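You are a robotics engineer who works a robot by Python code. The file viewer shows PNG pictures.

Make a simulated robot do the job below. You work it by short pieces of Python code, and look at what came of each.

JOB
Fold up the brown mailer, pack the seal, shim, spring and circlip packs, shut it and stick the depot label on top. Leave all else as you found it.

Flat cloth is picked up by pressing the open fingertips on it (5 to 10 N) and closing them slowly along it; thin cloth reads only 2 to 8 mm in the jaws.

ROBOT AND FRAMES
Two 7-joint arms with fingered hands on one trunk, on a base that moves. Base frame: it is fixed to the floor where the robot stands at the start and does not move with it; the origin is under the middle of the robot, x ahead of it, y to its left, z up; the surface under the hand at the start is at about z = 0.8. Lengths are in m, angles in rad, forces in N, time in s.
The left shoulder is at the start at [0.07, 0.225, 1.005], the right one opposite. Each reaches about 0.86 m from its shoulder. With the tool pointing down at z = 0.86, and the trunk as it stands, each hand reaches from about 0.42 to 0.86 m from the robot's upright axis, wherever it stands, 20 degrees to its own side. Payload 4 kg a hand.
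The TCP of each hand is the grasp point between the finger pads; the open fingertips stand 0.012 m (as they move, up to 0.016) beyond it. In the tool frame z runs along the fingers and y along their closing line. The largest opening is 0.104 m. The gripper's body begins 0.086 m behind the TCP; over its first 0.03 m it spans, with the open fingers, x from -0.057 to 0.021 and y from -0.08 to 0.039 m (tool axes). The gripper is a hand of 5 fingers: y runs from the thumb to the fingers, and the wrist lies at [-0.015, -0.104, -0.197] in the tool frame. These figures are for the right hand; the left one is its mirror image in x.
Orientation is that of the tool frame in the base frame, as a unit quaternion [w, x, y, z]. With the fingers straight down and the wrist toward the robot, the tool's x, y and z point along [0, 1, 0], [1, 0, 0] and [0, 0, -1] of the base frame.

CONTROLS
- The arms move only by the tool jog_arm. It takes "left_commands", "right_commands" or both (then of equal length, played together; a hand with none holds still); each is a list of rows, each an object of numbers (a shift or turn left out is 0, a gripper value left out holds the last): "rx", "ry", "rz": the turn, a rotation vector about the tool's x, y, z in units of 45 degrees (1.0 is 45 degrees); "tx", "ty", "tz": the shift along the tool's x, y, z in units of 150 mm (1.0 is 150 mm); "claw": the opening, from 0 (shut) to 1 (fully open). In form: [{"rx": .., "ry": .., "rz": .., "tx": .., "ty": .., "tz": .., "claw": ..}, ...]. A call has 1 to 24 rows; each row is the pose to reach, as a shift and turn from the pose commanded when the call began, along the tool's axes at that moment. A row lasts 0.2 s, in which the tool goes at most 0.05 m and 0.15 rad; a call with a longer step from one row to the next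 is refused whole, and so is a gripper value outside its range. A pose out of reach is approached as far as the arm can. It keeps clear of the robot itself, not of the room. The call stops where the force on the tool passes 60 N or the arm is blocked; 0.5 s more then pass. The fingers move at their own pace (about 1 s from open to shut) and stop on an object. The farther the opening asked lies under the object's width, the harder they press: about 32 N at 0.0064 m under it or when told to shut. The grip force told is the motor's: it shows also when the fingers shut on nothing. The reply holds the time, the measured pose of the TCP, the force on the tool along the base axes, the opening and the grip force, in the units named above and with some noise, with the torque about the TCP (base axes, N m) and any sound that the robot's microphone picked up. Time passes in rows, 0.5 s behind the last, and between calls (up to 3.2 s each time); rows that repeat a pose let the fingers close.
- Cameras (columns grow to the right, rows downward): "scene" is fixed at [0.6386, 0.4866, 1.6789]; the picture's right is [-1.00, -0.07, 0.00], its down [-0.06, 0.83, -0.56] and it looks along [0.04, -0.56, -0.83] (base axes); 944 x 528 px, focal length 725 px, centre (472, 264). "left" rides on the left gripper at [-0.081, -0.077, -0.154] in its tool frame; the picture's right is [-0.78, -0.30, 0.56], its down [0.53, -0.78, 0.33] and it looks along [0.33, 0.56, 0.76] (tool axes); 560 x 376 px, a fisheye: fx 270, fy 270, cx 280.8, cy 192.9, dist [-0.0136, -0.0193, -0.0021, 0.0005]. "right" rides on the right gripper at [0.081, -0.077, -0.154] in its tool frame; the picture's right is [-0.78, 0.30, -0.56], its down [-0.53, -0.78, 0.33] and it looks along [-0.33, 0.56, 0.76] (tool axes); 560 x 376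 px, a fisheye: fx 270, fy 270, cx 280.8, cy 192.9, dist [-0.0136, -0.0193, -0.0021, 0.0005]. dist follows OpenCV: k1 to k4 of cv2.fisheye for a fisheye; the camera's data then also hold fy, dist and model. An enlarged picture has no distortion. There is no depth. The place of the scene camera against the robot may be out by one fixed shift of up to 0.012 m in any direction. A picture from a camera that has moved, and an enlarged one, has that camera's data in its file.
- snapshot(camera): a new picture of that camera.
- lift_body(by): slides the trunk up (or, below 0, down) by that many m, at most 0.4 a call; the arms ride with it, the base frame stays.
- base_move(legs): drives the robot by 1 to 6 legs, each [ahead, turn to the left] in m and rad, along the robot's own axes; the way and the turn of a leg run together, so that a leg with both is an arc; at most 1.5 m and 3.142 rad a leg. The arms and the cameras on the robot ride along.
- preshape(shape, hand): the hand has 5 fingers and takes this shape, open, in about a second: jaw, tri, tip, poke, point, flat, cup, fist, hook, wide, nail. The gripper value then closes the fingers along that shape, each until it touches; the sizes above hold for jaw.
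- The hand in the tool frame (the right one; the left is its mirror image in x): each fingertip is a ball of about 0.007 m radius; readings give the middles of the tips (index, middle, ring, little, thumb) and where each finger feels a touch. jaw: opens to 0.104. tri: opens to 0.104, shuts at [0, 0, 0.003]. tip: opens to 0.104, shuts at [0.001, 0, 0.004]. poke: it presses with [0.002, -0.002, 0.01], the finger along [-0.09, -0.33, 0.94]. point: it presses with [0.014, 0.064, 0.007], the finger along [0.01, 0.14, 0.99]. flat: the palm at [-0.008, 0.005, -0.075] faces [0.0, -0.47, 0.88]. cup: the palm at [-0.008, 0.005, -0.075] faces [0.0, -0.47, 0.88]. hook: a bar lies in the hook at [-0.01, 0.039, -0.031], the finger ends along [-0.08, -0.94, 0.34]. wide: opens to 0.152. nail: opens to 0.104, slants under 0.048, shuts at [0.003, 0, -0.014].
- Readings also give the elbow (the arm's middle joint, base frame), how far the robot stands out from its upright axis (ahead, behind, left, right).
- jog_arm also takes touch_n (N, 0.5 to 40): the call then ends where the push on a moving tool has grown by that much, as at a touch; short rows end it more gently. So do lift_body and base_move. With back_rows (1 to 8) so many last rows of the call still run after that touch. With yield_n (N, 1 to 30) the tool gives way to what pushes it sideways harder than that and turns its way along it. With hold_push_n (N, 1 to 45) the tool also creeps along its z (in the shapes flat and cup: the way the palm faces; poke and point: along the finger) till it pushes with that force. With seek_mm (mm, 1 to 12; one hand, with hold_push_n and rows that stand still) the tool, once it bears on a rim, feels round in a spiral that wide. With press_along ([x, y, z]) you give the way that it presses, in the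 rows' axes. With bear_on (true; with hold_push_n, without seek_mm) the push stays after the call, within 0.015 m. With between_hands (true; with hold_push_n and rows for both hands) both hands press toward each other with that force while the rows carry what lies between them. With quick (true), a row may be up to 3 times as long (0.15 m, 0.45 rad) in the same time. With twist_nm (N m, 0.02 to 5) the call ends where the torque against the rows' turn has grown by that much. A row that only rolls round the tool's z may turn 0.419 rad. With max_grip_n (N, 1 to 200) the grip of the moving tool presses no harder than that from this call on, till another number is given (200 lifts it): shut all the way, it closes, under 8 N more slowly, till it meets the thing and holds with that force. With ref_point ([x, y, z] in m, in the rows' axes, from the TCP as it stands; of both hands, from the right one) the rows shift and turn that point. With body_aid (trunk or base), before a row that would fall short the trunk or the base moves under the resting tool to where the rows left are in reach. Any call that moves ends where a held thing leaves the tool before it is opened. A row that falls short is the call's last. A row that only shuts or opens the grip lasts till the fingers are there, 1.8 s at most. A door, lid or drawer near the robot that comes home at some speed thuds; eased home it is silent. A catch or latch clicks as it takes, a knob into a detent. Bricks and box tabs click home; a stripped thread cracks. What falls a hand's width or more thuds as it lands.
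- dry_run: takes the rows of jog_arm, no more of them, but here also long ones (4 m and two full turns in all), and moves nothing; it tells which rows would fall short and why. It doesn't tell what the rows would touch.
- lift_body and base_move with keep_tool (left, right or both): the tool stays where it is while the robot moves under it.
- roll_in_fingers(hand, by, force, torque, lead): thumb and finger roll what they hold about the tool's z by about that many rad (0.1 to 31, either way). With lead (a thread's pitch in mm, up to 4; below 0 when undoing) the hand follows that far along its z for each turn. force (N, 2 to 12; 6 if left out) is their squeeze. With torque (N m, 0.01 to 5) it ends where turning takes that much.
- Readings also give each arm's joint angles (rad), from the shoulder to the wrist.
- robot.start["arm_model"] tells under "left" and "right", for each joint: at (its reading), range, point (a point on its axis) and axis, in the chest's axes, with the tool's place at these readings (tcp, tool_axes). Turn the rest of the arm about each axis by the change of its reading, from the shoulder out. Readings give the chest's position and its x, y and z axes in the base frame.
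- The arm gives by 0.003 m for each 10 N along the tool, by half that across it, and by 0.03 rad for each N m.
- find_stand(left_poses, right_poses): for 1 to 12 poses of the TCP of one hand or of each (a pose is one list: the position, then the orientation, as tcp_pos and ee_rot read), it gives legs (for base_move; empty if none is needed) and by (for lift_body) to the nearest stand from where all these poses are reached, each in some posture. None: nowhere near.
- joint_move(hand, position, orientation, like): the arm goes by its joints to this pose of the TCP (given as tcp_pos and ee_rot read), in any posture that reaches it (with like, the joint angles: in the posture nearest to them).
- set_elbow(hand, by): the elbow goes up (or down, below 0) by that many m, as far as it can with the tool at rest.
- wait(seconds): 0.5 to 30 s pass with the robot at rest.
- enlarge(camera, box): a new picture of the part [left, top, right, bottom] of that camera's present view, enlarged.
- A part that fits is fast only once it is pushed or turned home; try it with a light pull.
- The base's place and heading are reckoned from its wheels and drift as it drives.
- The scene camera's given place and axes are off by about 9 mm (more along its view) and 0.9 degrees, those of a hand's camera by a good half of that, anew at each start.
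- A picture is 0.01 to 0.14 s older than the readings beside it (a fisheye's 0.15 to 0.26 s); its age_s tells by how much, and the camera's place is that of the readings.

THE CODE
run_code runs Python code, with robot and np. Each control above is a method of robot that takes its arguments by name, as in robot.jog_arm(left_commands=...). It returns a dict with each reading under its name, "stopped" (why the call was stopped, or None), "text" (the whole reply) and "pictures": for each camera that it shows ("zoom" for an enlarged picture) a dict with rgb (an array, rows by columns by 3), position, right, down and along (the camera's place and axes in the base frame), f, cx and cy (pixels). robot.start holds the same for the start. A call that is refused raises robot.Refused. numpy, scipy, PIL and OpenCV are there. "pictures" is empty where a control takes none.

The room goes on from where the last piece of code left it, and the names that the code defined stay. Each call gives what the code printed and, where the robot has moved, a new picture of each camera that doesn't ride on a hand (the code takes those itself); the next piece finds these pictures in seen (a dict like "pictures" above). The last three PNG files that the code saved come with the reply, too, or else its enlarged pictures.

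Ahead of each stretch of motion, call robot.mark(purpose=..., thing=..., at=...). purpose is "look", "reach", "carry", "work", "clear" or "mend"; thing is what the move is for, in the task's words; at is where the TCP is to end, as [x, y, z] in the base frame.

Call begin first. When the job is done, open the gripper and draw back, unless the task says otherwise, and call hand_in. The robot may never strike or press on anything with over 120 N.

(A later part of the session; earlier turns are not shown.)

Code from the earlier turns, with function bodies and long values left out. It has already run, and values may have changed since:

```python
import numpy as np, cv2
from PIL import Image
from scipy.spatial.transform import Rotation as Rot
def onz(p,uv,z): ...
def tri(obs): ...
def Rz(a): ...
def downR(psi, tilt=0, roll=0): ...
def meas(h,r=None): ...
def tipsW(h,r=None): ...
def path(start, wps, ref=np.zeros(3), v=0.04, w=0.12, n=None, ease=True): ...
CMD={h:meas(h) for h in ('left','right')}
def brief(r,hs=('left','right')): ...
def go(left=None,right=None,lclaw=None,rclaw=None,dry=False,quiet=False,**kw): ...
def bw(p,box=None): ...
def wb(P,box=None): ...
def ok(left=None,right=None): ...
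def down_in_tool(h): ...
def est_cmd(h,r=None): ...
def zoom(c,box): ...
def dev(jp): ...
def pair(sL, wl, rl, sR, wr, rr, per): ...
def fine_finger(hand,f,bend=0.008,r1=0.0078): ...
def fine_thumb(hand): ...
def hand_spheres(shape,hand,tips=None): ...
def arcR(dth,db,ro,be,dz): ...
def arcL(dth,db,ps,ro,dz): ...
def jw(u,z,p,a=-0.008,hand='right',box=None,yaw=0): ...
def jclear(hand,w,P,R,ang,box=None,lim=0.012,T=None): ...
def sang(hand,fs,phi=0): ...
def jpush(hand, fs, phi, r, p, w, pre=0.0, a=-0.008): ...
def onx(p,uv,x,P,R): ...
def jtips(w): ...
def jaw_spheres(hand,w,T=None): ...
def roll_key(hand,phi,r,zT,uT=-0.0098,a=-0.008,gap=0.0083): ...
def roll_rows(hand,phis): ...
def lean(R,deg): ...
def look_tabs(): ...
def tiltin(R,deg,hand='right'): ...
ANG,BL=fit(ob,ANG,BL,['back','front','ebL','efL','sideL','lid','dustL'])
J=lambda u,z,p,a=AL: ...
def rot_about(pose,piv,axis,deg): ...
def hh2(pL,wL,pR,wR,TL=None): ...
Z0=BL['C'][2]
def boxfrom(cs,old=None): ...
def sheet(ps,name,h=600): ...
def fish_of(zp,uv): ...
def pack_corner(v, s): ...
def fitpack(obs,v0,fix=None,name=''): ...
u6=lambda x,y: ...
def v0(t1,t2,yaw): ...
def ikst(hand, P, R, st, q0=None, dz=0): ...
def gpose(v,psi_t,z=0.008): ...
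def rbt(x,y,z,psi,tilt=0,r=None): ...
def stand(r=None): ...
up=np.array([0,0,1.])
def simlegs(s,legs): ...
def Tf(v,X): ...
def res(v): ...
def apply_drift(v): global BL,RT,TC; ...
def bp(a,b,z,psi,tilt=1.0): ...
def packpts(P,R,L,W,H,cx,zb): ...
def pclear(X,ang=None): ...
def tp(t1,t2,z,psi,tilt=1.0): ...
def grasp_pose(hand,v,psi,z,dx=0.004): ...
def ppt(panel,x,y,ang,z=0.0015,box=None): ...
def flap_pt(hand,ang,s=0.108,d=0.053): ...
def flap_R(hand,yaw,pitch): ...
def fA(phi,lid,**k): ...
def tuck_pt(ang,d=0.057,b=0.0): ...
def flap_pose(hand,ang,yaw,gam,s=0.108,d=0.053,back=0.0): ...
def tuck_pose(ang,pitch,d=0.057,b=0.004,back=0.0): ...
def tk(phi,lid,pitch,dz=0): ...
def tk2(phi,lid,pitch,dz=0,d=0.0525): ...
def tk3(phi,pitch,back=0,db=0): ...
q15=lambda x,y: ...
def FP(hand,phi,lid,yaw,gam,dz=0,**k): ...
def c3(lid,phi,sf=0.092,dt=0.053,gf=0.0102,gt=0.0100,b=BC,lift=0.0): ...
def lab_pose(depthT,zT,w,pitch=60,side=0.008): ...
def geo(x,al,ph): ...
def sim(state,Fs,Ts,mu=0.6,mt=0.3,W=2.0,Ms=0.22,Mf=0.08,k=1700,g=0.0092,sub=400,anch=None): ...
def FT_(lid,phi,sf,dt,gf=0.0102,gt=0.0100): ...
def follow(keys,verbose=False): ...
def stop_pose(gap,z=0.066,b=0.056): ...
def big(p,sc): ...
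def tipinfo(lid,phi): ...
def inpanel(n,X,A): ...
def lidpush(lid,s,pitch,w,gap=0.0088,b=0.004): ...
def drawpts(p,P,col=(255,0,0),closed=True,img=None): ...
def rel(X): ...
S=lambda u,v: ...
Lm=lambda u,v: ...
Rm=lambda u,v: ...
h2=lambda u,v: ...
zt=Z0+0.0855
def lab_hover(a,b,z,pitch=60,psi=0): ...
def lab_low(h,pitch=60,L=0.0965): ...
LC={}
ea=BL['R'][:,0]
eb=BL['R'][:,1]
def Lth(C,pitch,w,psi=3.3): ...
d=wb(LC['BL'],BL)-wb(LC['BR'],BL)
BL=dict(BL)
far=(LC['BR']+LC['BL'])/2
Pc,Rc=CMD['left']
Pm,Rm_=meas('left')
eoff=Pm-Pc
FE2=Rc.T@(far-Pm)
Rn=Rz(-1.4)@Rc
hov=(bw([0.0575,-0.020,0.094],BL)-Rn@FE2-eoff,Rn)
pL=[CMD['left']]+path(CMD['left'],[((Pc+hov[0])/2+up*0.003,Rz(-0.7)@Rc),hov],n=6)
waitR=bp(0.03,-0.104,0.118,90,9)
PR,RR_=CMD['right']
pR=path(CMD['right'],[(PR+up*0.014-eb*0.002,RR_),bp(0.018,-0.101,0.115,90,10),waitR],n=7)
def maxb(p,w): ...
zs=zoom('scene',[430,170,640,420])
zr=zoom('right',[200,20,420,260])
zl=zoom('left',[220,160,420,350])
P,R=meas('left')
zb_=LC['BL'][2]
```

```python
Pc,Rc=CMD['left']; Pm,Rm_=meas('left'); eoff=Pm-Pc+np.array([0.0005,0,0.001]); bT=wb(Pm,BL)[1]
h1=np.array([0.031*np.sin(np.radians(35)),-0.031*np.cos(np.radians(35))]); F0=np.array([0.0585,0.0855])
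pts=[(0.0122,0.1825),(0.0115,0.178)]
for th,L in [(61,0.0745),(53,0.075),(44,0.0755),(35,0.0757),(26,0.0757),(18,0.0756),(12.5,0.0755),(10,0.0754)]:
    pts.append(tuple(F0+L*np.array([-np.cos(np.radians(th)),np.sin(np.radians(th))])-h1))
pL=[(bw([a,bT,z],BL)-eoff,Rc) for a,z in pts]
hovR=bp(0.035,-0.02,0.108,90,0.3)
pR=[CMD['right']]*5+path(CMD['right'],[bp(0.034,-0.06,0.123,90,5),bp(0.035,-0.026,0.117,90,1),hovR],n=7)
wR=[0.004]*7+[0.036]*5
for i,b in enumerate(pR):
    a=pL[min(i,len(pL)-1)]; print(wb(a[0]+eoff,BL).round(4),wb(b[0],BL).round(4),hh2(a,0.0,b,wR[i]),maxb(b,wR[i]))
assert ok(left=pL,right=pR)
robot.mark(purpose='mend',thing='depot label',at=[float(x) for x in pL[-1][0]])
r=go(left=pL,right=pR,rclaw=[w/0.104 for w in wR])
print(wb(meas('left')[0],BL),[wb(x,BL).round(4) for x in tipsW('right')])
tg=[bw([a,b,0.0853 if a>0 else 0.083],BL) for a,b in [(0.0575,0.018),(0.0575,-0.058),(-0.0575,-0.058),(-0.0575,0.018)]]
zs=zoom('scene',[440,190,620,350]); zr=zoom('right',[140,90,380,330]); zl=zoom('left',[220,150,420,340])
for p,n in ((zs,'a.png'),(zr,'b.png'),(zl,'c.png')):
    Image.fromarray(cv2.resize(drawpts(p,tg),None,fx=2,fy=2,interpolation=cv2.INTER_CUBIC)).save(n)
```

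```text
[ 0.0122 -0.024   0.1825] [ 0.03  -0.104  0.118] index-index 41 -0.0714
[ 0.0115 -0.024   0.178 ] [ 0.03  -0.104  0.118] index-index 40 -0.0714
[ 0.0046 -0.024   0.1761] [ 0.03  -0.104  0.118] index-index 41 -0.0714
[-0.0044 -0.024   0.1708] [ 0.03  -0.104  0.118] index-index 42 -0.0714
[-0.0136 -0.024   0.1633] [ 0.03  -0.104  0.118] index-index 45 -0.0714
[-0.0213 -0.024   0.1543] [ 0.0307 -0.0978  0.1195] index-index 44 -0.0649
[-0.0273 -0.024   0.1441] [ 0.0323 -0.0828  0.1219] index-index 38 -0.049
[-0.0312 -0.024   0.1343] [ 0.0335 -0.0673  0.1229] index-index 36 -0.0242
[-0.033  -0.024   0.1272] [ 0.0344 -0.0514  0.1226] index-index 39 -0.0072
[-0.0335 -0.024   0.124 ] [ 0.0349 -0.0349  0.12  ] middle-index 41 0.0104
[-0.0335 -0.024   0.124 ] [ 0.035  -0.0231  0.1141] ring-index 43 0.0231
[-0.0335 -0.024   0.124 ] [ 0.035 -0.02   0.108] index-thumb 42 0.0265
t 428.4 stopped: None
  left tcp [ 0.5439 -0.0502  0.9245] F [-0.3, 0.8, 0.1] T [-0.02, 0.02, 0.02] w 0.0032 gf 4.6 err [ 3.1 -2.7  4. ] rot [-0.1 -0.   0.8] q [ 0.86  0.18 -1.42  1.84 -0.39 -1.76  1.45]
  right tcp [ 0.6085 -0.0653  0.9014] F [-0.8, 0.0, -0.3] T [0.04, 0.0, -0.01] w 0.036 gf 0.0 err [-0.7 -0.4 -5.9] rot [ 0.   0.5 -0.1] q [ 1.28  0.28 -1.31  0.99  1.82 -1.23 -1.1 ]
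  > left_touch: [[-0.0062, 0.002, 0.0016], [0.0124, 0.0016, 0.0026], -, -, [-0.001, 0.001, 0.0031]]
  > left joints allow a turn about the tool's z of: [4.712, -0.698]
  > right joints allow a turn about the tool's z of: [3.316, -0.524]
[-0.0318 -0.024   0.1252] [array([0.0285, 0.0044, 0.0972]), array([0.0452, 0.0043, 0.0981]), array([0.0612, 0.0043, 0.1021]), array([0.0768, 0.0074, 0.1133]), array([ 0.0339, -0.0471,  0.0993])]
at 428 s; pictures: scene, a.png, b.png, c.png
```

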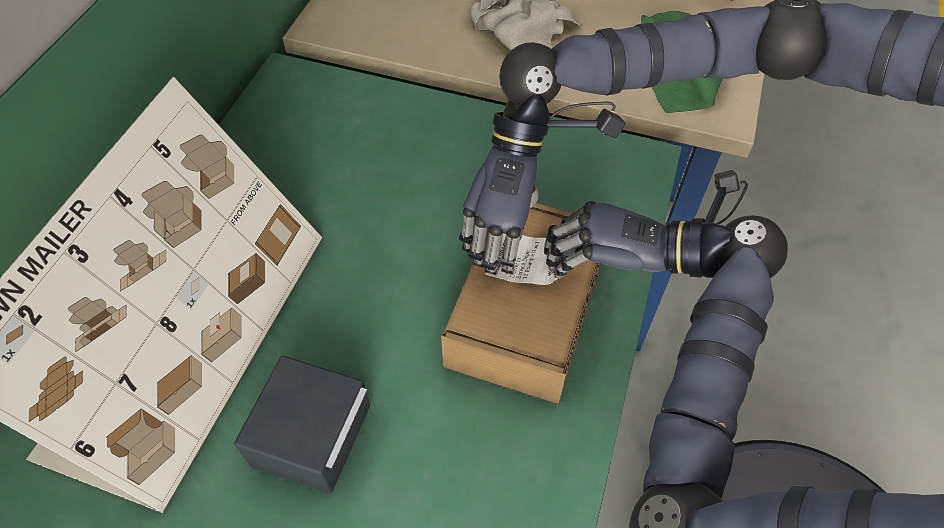

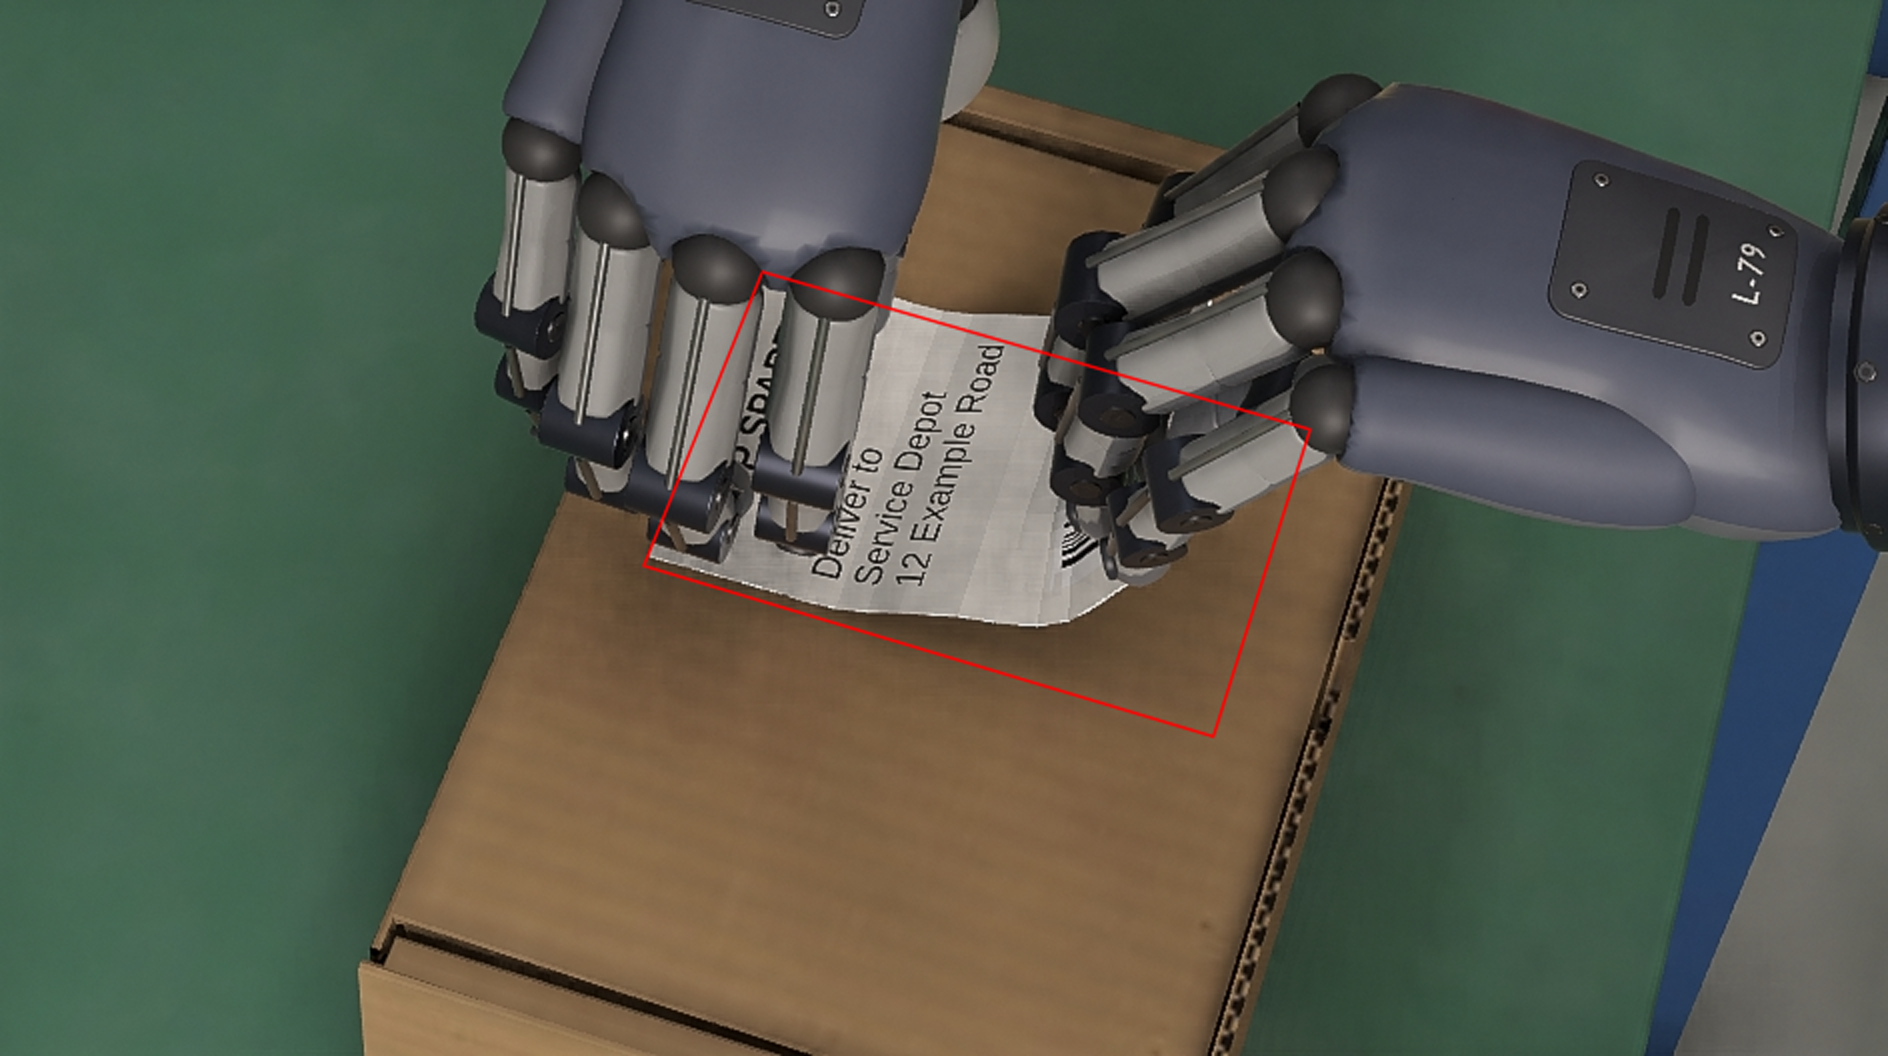

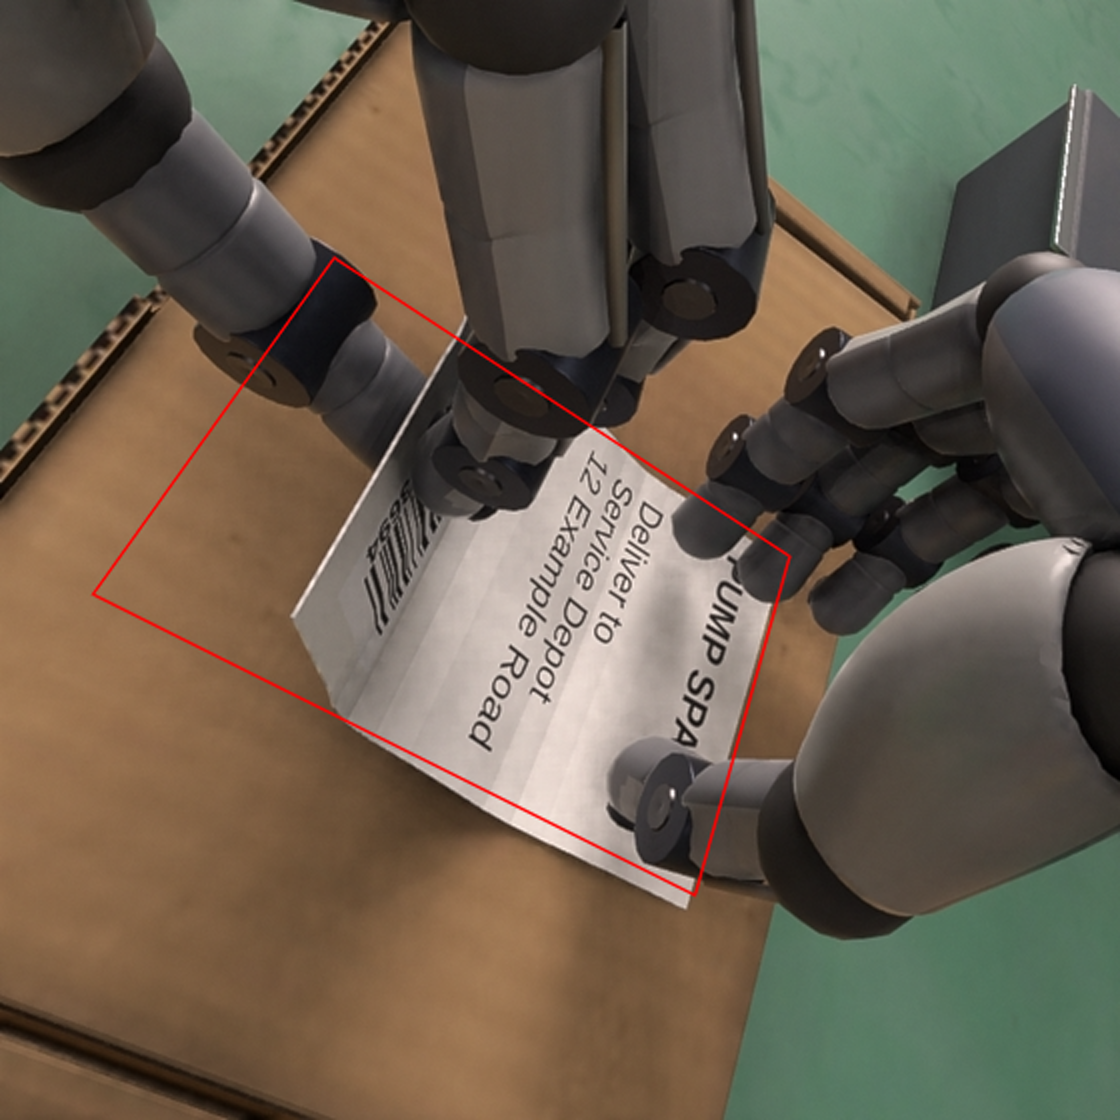

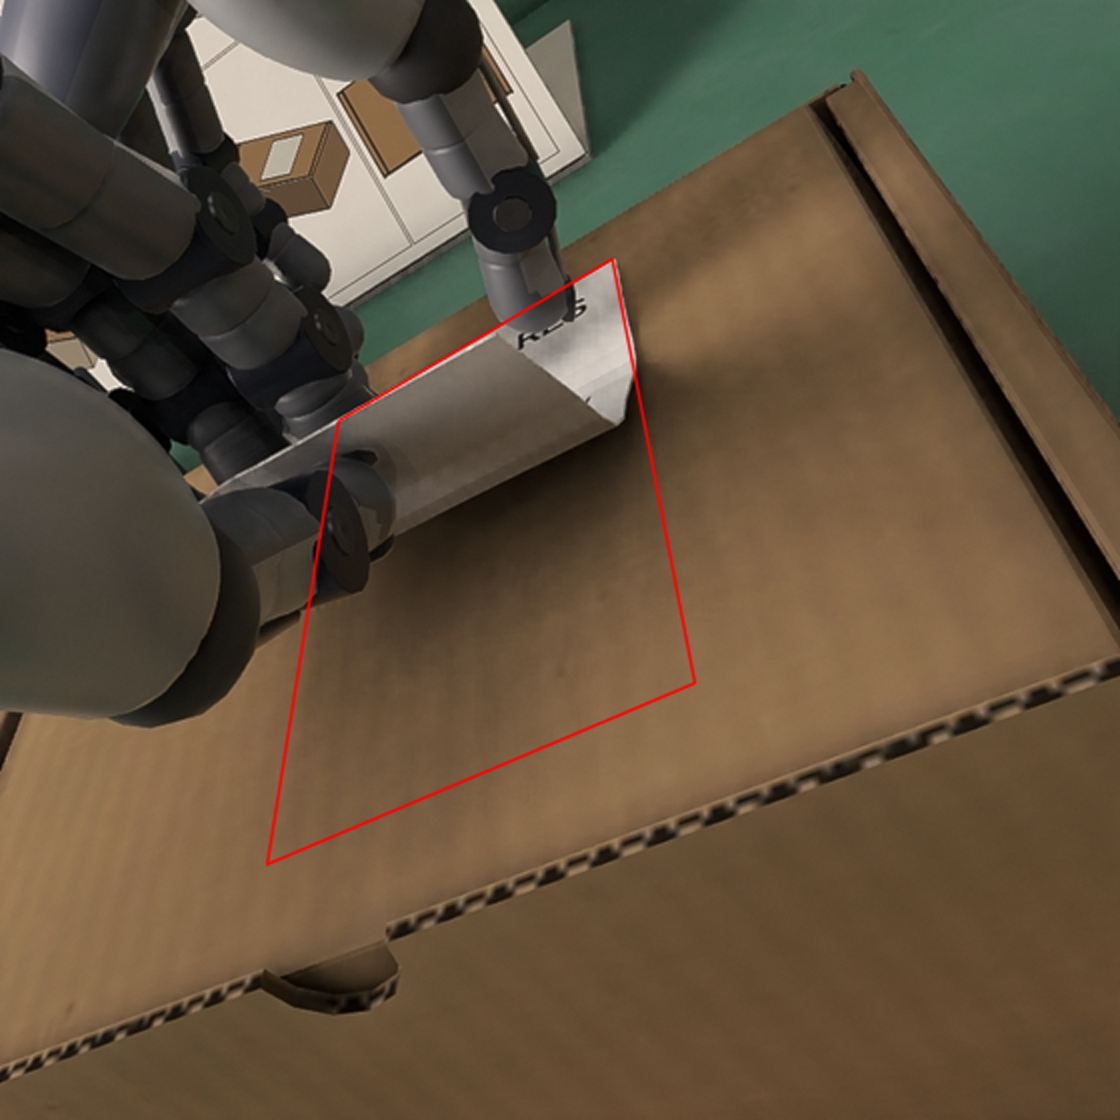

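```python
pr=bp(0.0365,-0.02,0.106,90,0.9)
robot.mark(purpose='work',thing='depot label',at=[float(x) for x in bw([0.036,-0.02,0.096],BL)])
r=go(right=[pr]*6,hold_push_n=20,press_along=down_in_tool('right'),bear_on=True,quiet=True)
CMD['right']=(np.r_[pr[0][:2],est_cmd('right')[0][2]],pr[1]); brief(r)
print([wb(x,BL).round(4) for x in tipsW('right')],[wb(x,BL).round(4) for x in tipsW('left')])
zs=zoom('scene',[440,190,620,350]); zr=zoom('right',[140,90,380,330])
sheet([{'rgb':drawpts(zs,tg)},{'rgb':drawpts(zr,tg)}],'a.png',h=720)
```

```text
t 430.1 stopped: None
  left tcp [ 0.5426 -0.0481  0.9231] F [0.1, -0.3, -0.2] T [0.03, 0.01, 0.02] w 0.0032 gf 4.9 err [ 1.8 -0.6  2.6] rot [-0.3 -0.2  0.7] q [ 0.86  0.18 -1.43  1.84 -0.39 -1.76  1.45]
  right tcp [ 0.6102 -0.062   0.8945] F [-0.8, -0.9, 16.0] T [0.0, 0.04, -0.01] w 0.0318 gf 3.8 err [-0.4  3.3  4.8] rot [ 0.1 -0.  -0.1] q [ 1.26  0.26 -1.3   0.96  1.82 -1.22 -1.13]
  > left_mean force: [0.45, 0.29, -0.46]
  > left_touch: [[-0.0059, 0.002, 0.003], [0.0113, 0.0022, 0.0042], -, -, [-0.0023, 0.0006, 0.0024]]
  > right_mean force: [-1.42, -1.91, 16.52]
  > right_still pressing with: 20
  > right_touch: [[0.0085, 0.0169, 0.0102], [-0.0144, 0.0184, 0.0086], -, -, [0.0053, -0.0157, 0.0097]]
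  > right joints allow a turn about the tool's z of: [3.316, -0.524]
[array([ 0.0295, -0.0001,  0.094 ]), array([0.0463, 0.004 , 0.0935]), array([0.0619, 0.008 , 0.0958]), array([0.0774, 0.0108, 0.1072]), array([ 0.0329, -0.0316,  0.0948])] [array([-0.0261, -0.0279,  0.1247]), array([-0.0255, -0.0113,  0.1262]), array([-0.0296,  0.0055,  0.1274]), array([-0.0404,  0.0196,  0.1364]), array([-0.0365, -0.0227,  0.1191])]
at 430 s; pictures: scene
```

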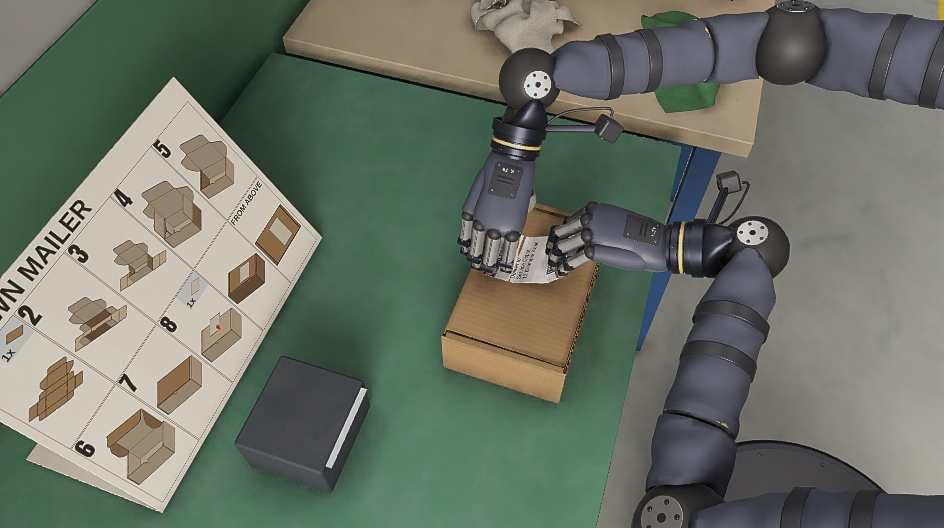

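```python
robot.mark(purpose='clear',thing='depot label',at=[float(x) for x in CMD['left'][0]])
r=go(left=[CMD['left']],lclaw=0.022/0.104,max_grip_n=200); brief(r,('right',))
print([wb(x,BL).round(4) for x in tipsW('right')],[wb(x,BL).round(4) for x in tipsW('left')])
zs=zoom('scene',[440,190,620,350]); zr=zoom('right',[140,90,380,330]); zl=zoom('left',[220,150,420,340])
sheet([{'rgb':drawpts(zs,tg)}],'a.png',h=800); sheet([{'rgb':drawpts(zr,tg)},zl],'b.png',h=900)
```

```text
t 431.2 stopped: None
  left tcp [ 0.5433 -0.0485  0.9235] F [3.9, -1.9, -2.0] T [-0.04, -0.02, 0.01] w 0.0221 gf 0.0 err [ 2.5 -1.   3. ] rot [-0.2 -0.4  0.9] q [ 0.86  0.18 -1.43  1.84 -0.39 -1.76  1.45]
  > left_mean force: [1.46, -0.69, -0.65]
  > left_touch: [-, -, -, -, [-0.0014, -0.0179, -0.0049]]
  > right_mean force: [-0.99, -0.18, 18.26]
  > right_still pressing with: 20
  > right_touch: [[0.0093, 0.0196, 0.0108], [-0.0145, 0.0192, 0.0105], -, -, [0.0052, -0.0166, 0.0101]]
  > left joints allow a turn about the tool's z of: [4.712, -0.698]
t 431.2 stopped: None
  right tcp [ 0.6111 -0.0625  0.8948] F [-2.0, 0.8, 20.3] T [0.02, 0.08, 0.01] w 0.0331 gf 1.4 err [0.5 2.8 5.1] rot [ 0.6 -0.1 -0.1] q [ 1.26  0.26 -1.3   0.96  1.82 -1.22 -1.13]
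  > left_mean force: [1.46, -0.69, -0.65]
  > left_touch: [-, -, -, -, [-0.0014, -0.0179, -0.0049]]
  > right_mean force: [-0.99, -0.18, 18.26]
  > right_still pressing with: 20
  > right_touch: [[0.0093, 0.0196, 0.0108], [-0.0145, 0.0192, 0.0105], -, -, [0.0052, -0.0166, 0.0101]]
  > left joints allow a turn about the tool's z of: [4.712, -0.698]
[array([0.0303, 0.0028, 0.0929]), array([0.0472, 0.0049, 0.0937]), array([0.0629, 0.0077, 0.0963]), array([0.0784, 0.0105, 0.1077]), array([ 0.0344, -0.0321,  0.0942])] [array([-0.0162, -0.0272,  0.1306]), array([-0.0166, -0.01  ,  0.1313]), array([-0.0188,  0.0059,  0.1353]), array([-0.0258,  0.0204,  0.1447]), array([-0.048 , -0.0246,  0.1097])]
at 431 s; pictures: scene, a.png, b.png
```

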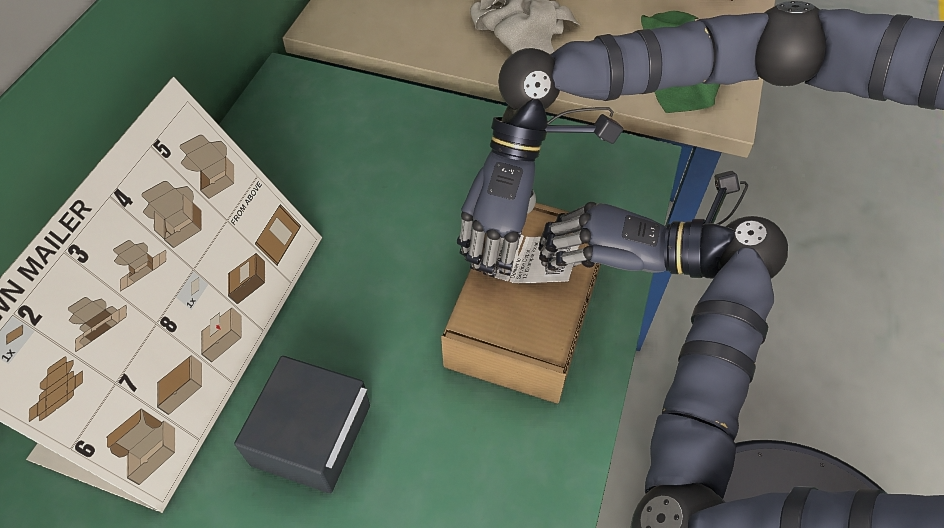

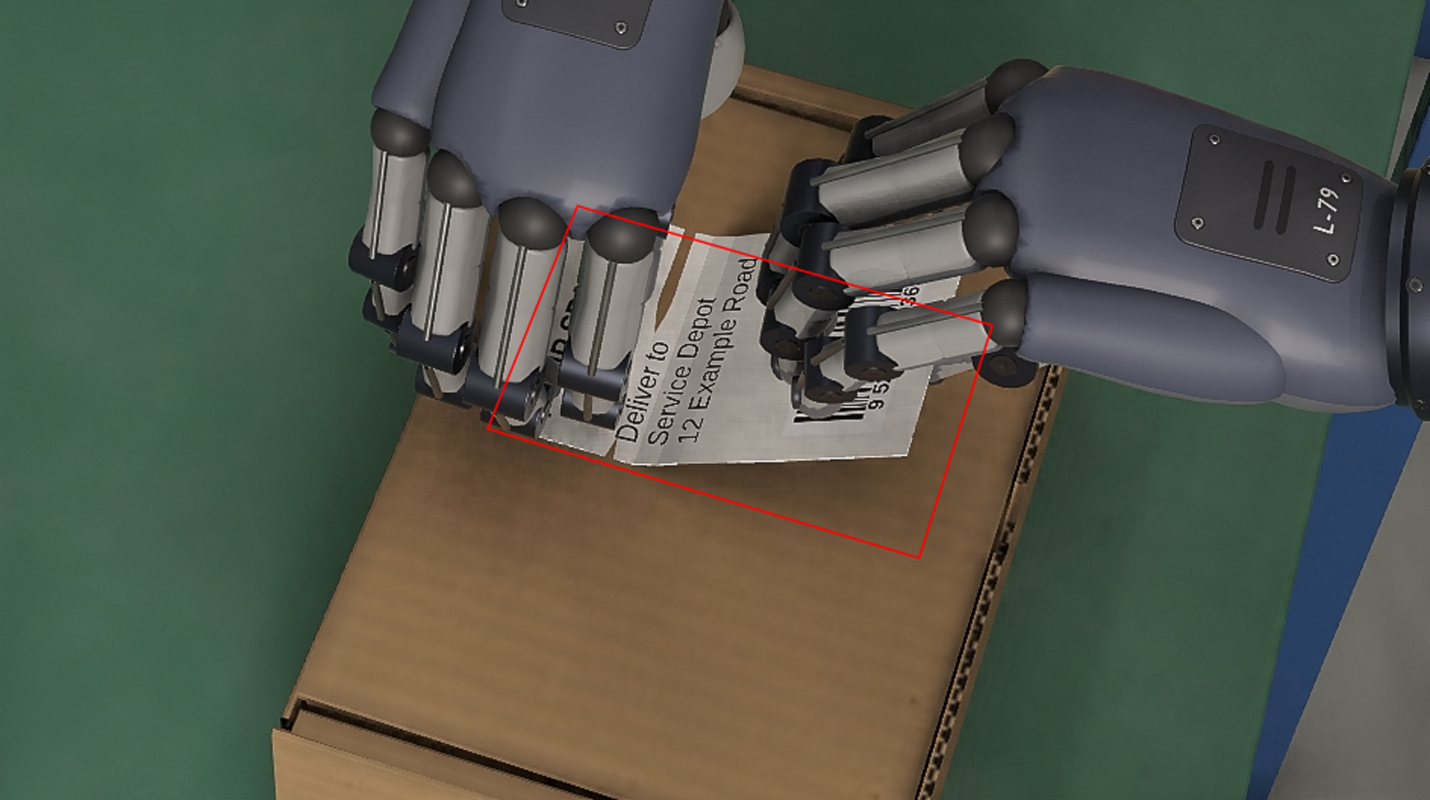

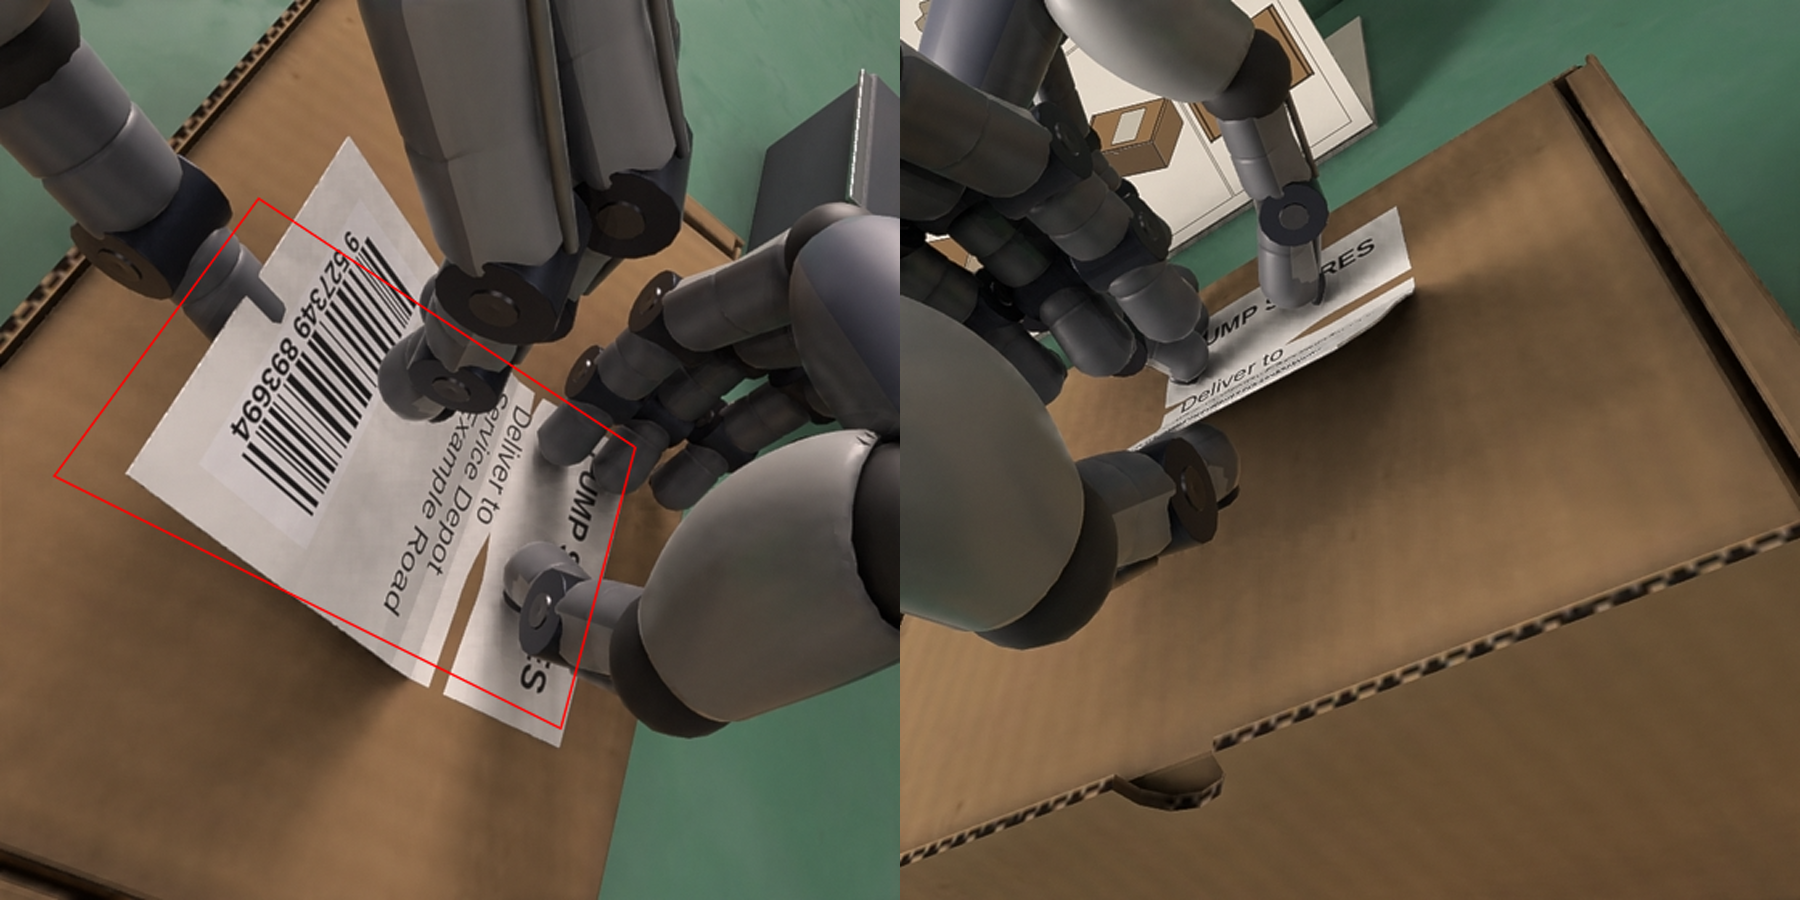

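```python
Pc,Rc=CMD['left']; Pm,Rm_=meas('left'); Tt=np.array(r['left_fingertips'][4]); print(Tt)
C0=Pc+Rc@Tt; ax=Rc[:,0]
pL=[]
for da,dz,dp in [(-0.0012,-0.002,4),(-0.003,-0.004,8),(-0.0055,-0.0055,12),(-0.0085,-0.0065,14),(-0.012,-0.007,15),(-0.016,-0.007,15),(-0.021,-0.0065,15),(-0.026,-0.0055,15),(-0.031,-0.004,15)]:
    Rn=Rot.from_rotvec(ax*np.radians(dp)).as_matrix()@Rc; p=(C0+ea*da+up*dz-Rn@Tt,Rn); pL.append(p)
    print(wb(p[0]+Pm-Pc,BL).round(4),'pitch',np.degrees(np.arcsin(Rn[2,1])).round(1),hh2(p,0.03,CMD['right'],0.033),jclear('left',0.03,p[0]+Pm-Pc,p[1],ANG))
assert ok(left=pL) and np.degrees(np.arcsin(pL[-1][1][2,1]))<25
robot.mark(purpose='clear',thing='depot label',at=[float(x) for x in pL[-1][0]])
r=go(left=pL,touch_n=9); brief(r,('right',))
print([wb(x,BL).round(4) for x in tipsW('right')],[wb(x,BL).round(4) for x in tipsW('left')])
zs=zoom('scene',[440,190,620,350]); zr=zoom('right',[100,70,380,330]); zl=zoom('left',[220,130,450,340])
sheet([{'rgb':drawpts(zs,tg)}],'a.png',h=800); sheet([{'rgb':drawpts(zr,tg)},{'rgb':drawpts(zl,tg)}],'b.png',h=900)
```

```text
[-0.0012 -0.0208  0.003 ]
[-0.0331 -0.0225  0.1211] pitch 31.0 ring-index 31 {}
[-0.034  -0.0224  0.1179] pitch 27.0 ring-index 30 {}
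[-0.0357 -0.0224  0.1152] pitch 23.0 ring-index 31 {}
[-0.0383 -0.0224  0.1136] pitch 21.0 index-thumb 32 {'lid': 'thumb 11'}
[-0.0416 -0.0224  0.1127] pitch 20.0 index-thumb 34 {'lid': 'thumb 11'}
[-0.0456 -0.0224  0.1127] pitch 20.0 index-thumb 38 {'lid': 'thumb 11', 'tuck': 'thumb 12'}
[-0.0506 -0.0224  0.1132] pitch 20.0 index-thumb 43 {'front': 'thumb 11', 'lid': 'thumb 11', 'tuck': 'thumb 12'}
[-0.0556 -0.0224  0.1142] pitch 20.0 index-thumb 47 {'front': 'thumb 11'}
[-0.0606 -0.0224  0.1157] pitch 20.0 index-thumb 52 {}
t 434.1 stopped: None
  left tcp [ 0.516  -0.0416  0.9147] F [-0.2, 0.0, 0.5] T [0.0, 0.01, 0.0] w 0.0215 gf 0.0 err [ 1.9 -1.9  2.6] rot [-0.1 -0.3  0.7] q [ 0.84  0.15 -1.3   1.89 -0.14 -1.83  1.37]
  > right_still pressing with: 20
  > right_touch: [[0.0089, 0.0202, 0.0112], [-0.0142, 0.0186, 0.0098], -, -, [0.0045, -0.0171, 0.01]]
  > left joints allow a turn about the tool's z of: [4.712, -0.524]
t 434.1 stopped: None
  right tcp [ 0.611  -0.0624  0.8948] F [-1.4, -0.1, 19.8] T [-0.01, 0.09, -0.04] w 0.0334 gf 0.9 err [0.4 2.9 5.1] rot [ 0.5 -0.2 -0.1] q [ 1.26  0.26 -1.3   0.96  1.82 -1.22 -1.13]
  > right_still pressing with: 20
  > right_touch: [[0.0089, 0.0202, 0.0112], [-0.0142, 0.0186, 0.0098], -, -, [0.0045, -0.0171, 0.01]]
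  > left joints allow a turn about the tool's z of: [4.712, -0.524]
[array([0.0302, 0.0028, 0.0929]), array([0.0471, 0.005 , 0.0936]), array([0.0628, 0.0078, 0.0963]), array([0.0783, 0.0106, 0.1077]), array([ 0.0352, -0.0338,  0.0942])] [array([-0.0425, -0.0283,  0.1178]), array([-0.0435, -0.011 ,  0.1179]), array([-0.0447,  0.0051,  0.1216]), array([-0.0488,  0.0197,  0.1328]), array([-0.0789, -0.0243,  0.106 ])]
at 434 s; pictures: scene, a.png, b.png
```

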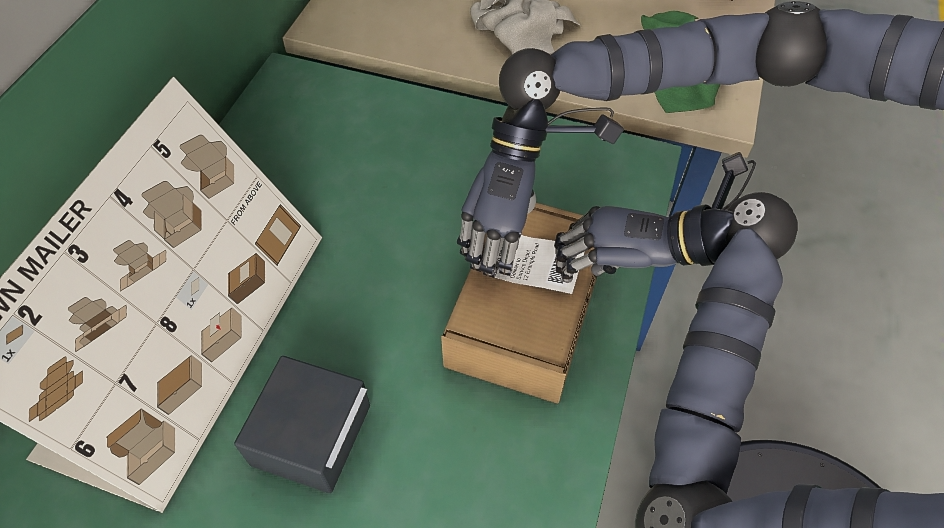

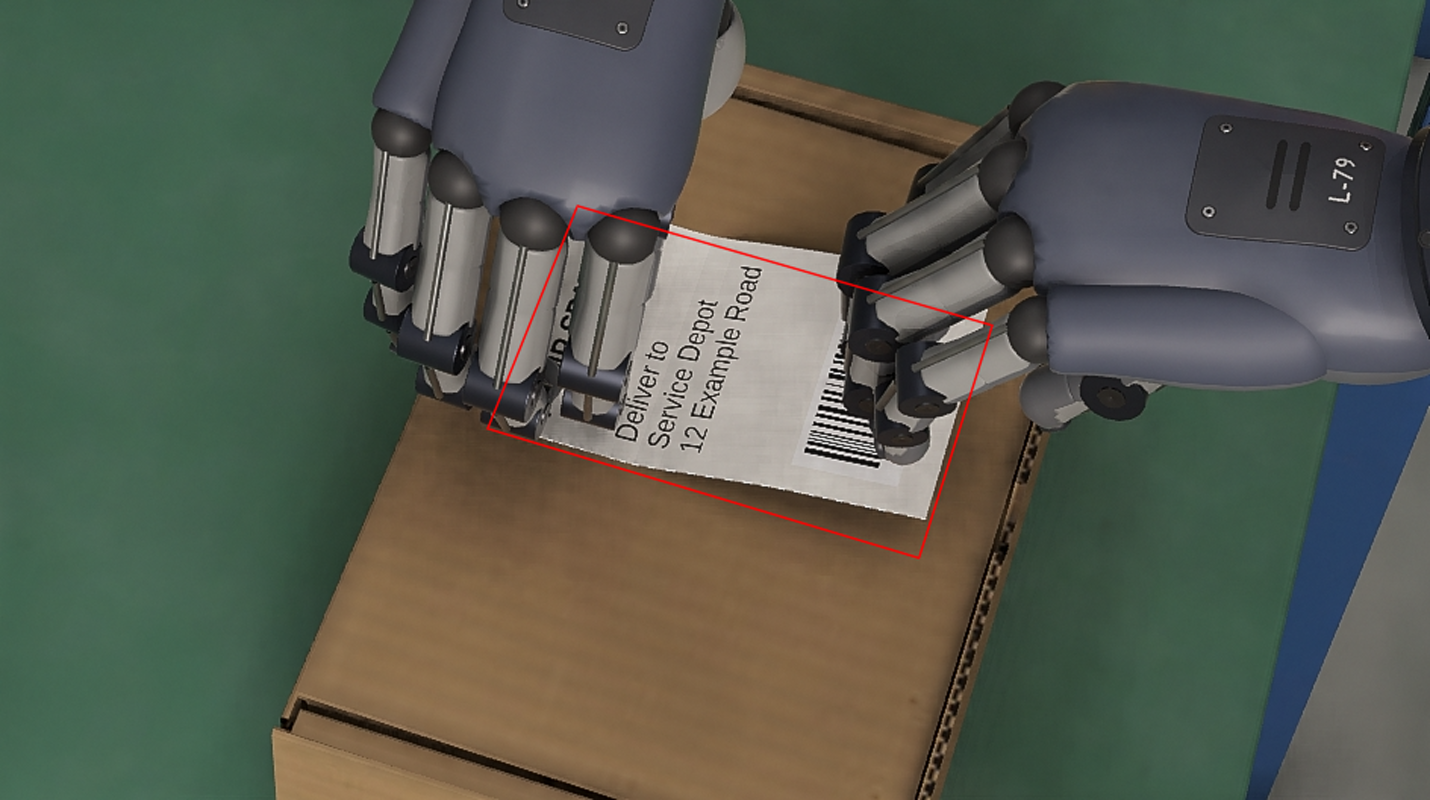

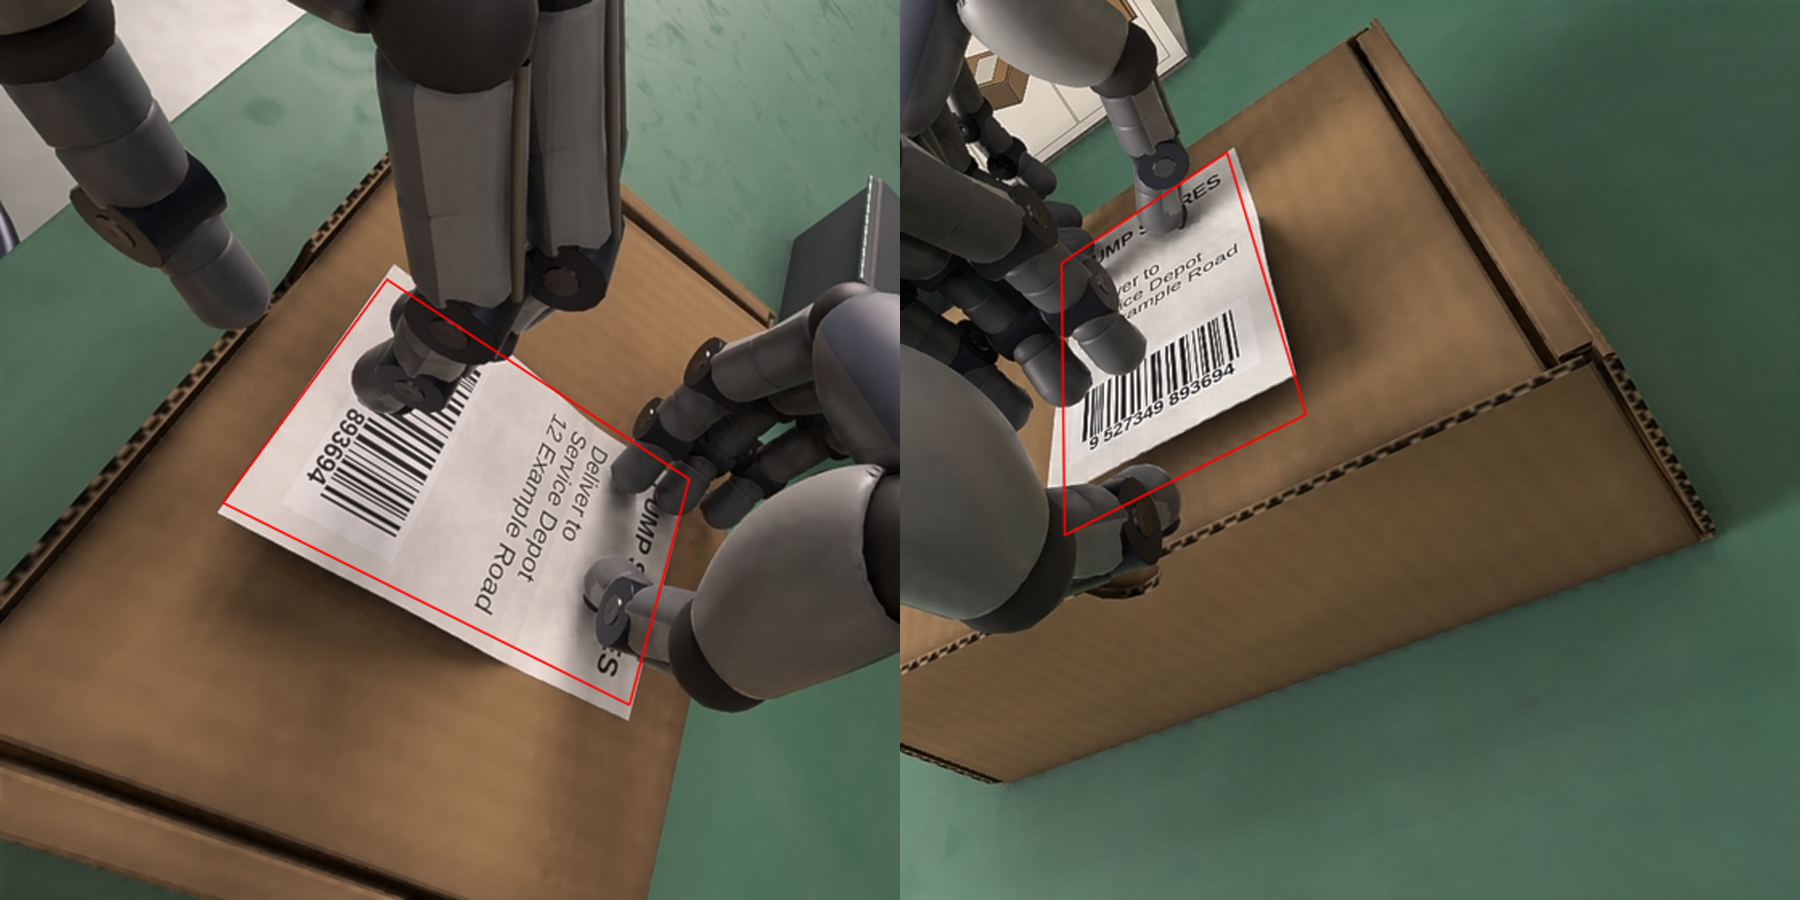

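```python
Pc,Rc=CMD['left']; restL=bp(-0.085,0.235,0.20,8,20)
pL=path(CMD['left'],[(Pc-ea*0.022+up*0.025+eb*0.004,Rc),(bw([-0.095,0.06,0.18],BL),BL['R']@downR(5,20)),restL],v=0.042)
PR,RR_=CMD['right']; midR=bp(-0.002,-0.021,0.1065,90,0.9)
pR=[CMD['right']]+path(CMD['right'],[bp(0.036,-0.0205,0.108,90,0.9),bp(0.018,-0.021,0.114,90,0.9),midR],n=len(pL)-1)
wL=np.r_[[0.022]*3,[0.104]*(len(pL)-3)]
print(len(pL))
for a,b,w in zip(pL,pR,wL): print(wb(a[0],BL).round(3),wb(b[0],BL).round(4),hh2(a,w,b,0.036),jclear('left',w,*a,ANG))
assert ok(left=pL,right=pR)
robot.mark(purpose='clear',thing='depot label',at=[float(x) for x in restL[0]])
r=go(left=pL,right=pR,lclaw=list(wL/0.104))
print([wb(x,BL).round(4) for x in tipsW('right')])
zs=zoom('scene',[440,190,620,350]); zr=zoom('right',[140,90,380,330])
sheet([{'rgb':drawpts(zs,tg)},{'rgb':drawpts(zr,tg)}],'a.png',h=720)
```

```text
10
[-0.072 -0.023  0.121] [ 0.0365 -0.02    0.0904] index-thumb 60 {}
[-0.086 -0.015  0.142] [ 0.0365 -0.0201  0.0936] index-cam 68 {}
[-0.09   0.014  0.163] [ 0.0364 -0.0203  0.1016] index-index 79 {}
[-0.094  0.051  0.178] [ 0.036  -0.0205  0.1078] index-index 62 {}
[-0.096  0.085  0.185] [ 0.0314 -0.0207  0.1114] index-index 84 {}
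[-0.096  0.12   0.191] [ 0.022  -0.0209  0.1137] index-index 110 {}
[-0.094  0.156  0.196] [ 0.0141 -0.021   0.1137] index-index 142 {}
[-0.091  0.193  0.199] [ 0.0067 -0.0211  0.1116] index-index 176 {}
[-0.087  0.224  0.2  ] [ 0.0003 -0.021   0.1081] index-index 207 {}
[-0.085  0.235  0.2  ] [-0.002  -0.021   0.1065] index-index 218 {}
t 435.6 stopped: stopped in row 6 (right hand): the held thing left the tool; the commanded pose is now the measured one
  left tcp [0.5085 0.0378 0.9795] F [-0.5, 0.1, 0.5] T [0.04, -0.01, 0.02] w 0.0957 gf 0.0 err [0. 0. 0.] rot [0. 0. 0.] q [ 0.68  0.21 -1.02  2.23 -0.26 -2.02  1.05]
  right tcp [ 0.6084 -0.0664  0.8984] F [0.2, -0.8, -0.1] T [0.02, 0.03, 0.01] w 0.0358 gf 0.0 err [0. 0. 0.] rot [0. 0. 0.] q [ 1.27  0.28 -1.3   0.98  1.81 -1.23 -1.11]
  > left joints allow a turn about the tool's z of: [4.887, 0.0]
  > right joints allow a turn about the tool's z of: [2.443, -0.524]
  > stopped in row 6 (right hand): the held thing left the tool; the commanded pose is now the measured one
[array([0.0285, 0.0035, 0.0955]), array([0.0454, 0.0021, 0.0963]), array([0.0615, 0.0032, 0.0995]), array([0.0771, 0.0061, 0.1107]), array([ 0.0348, -0.0482,  0.0955])]
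at 436 s; pictures: scene
```

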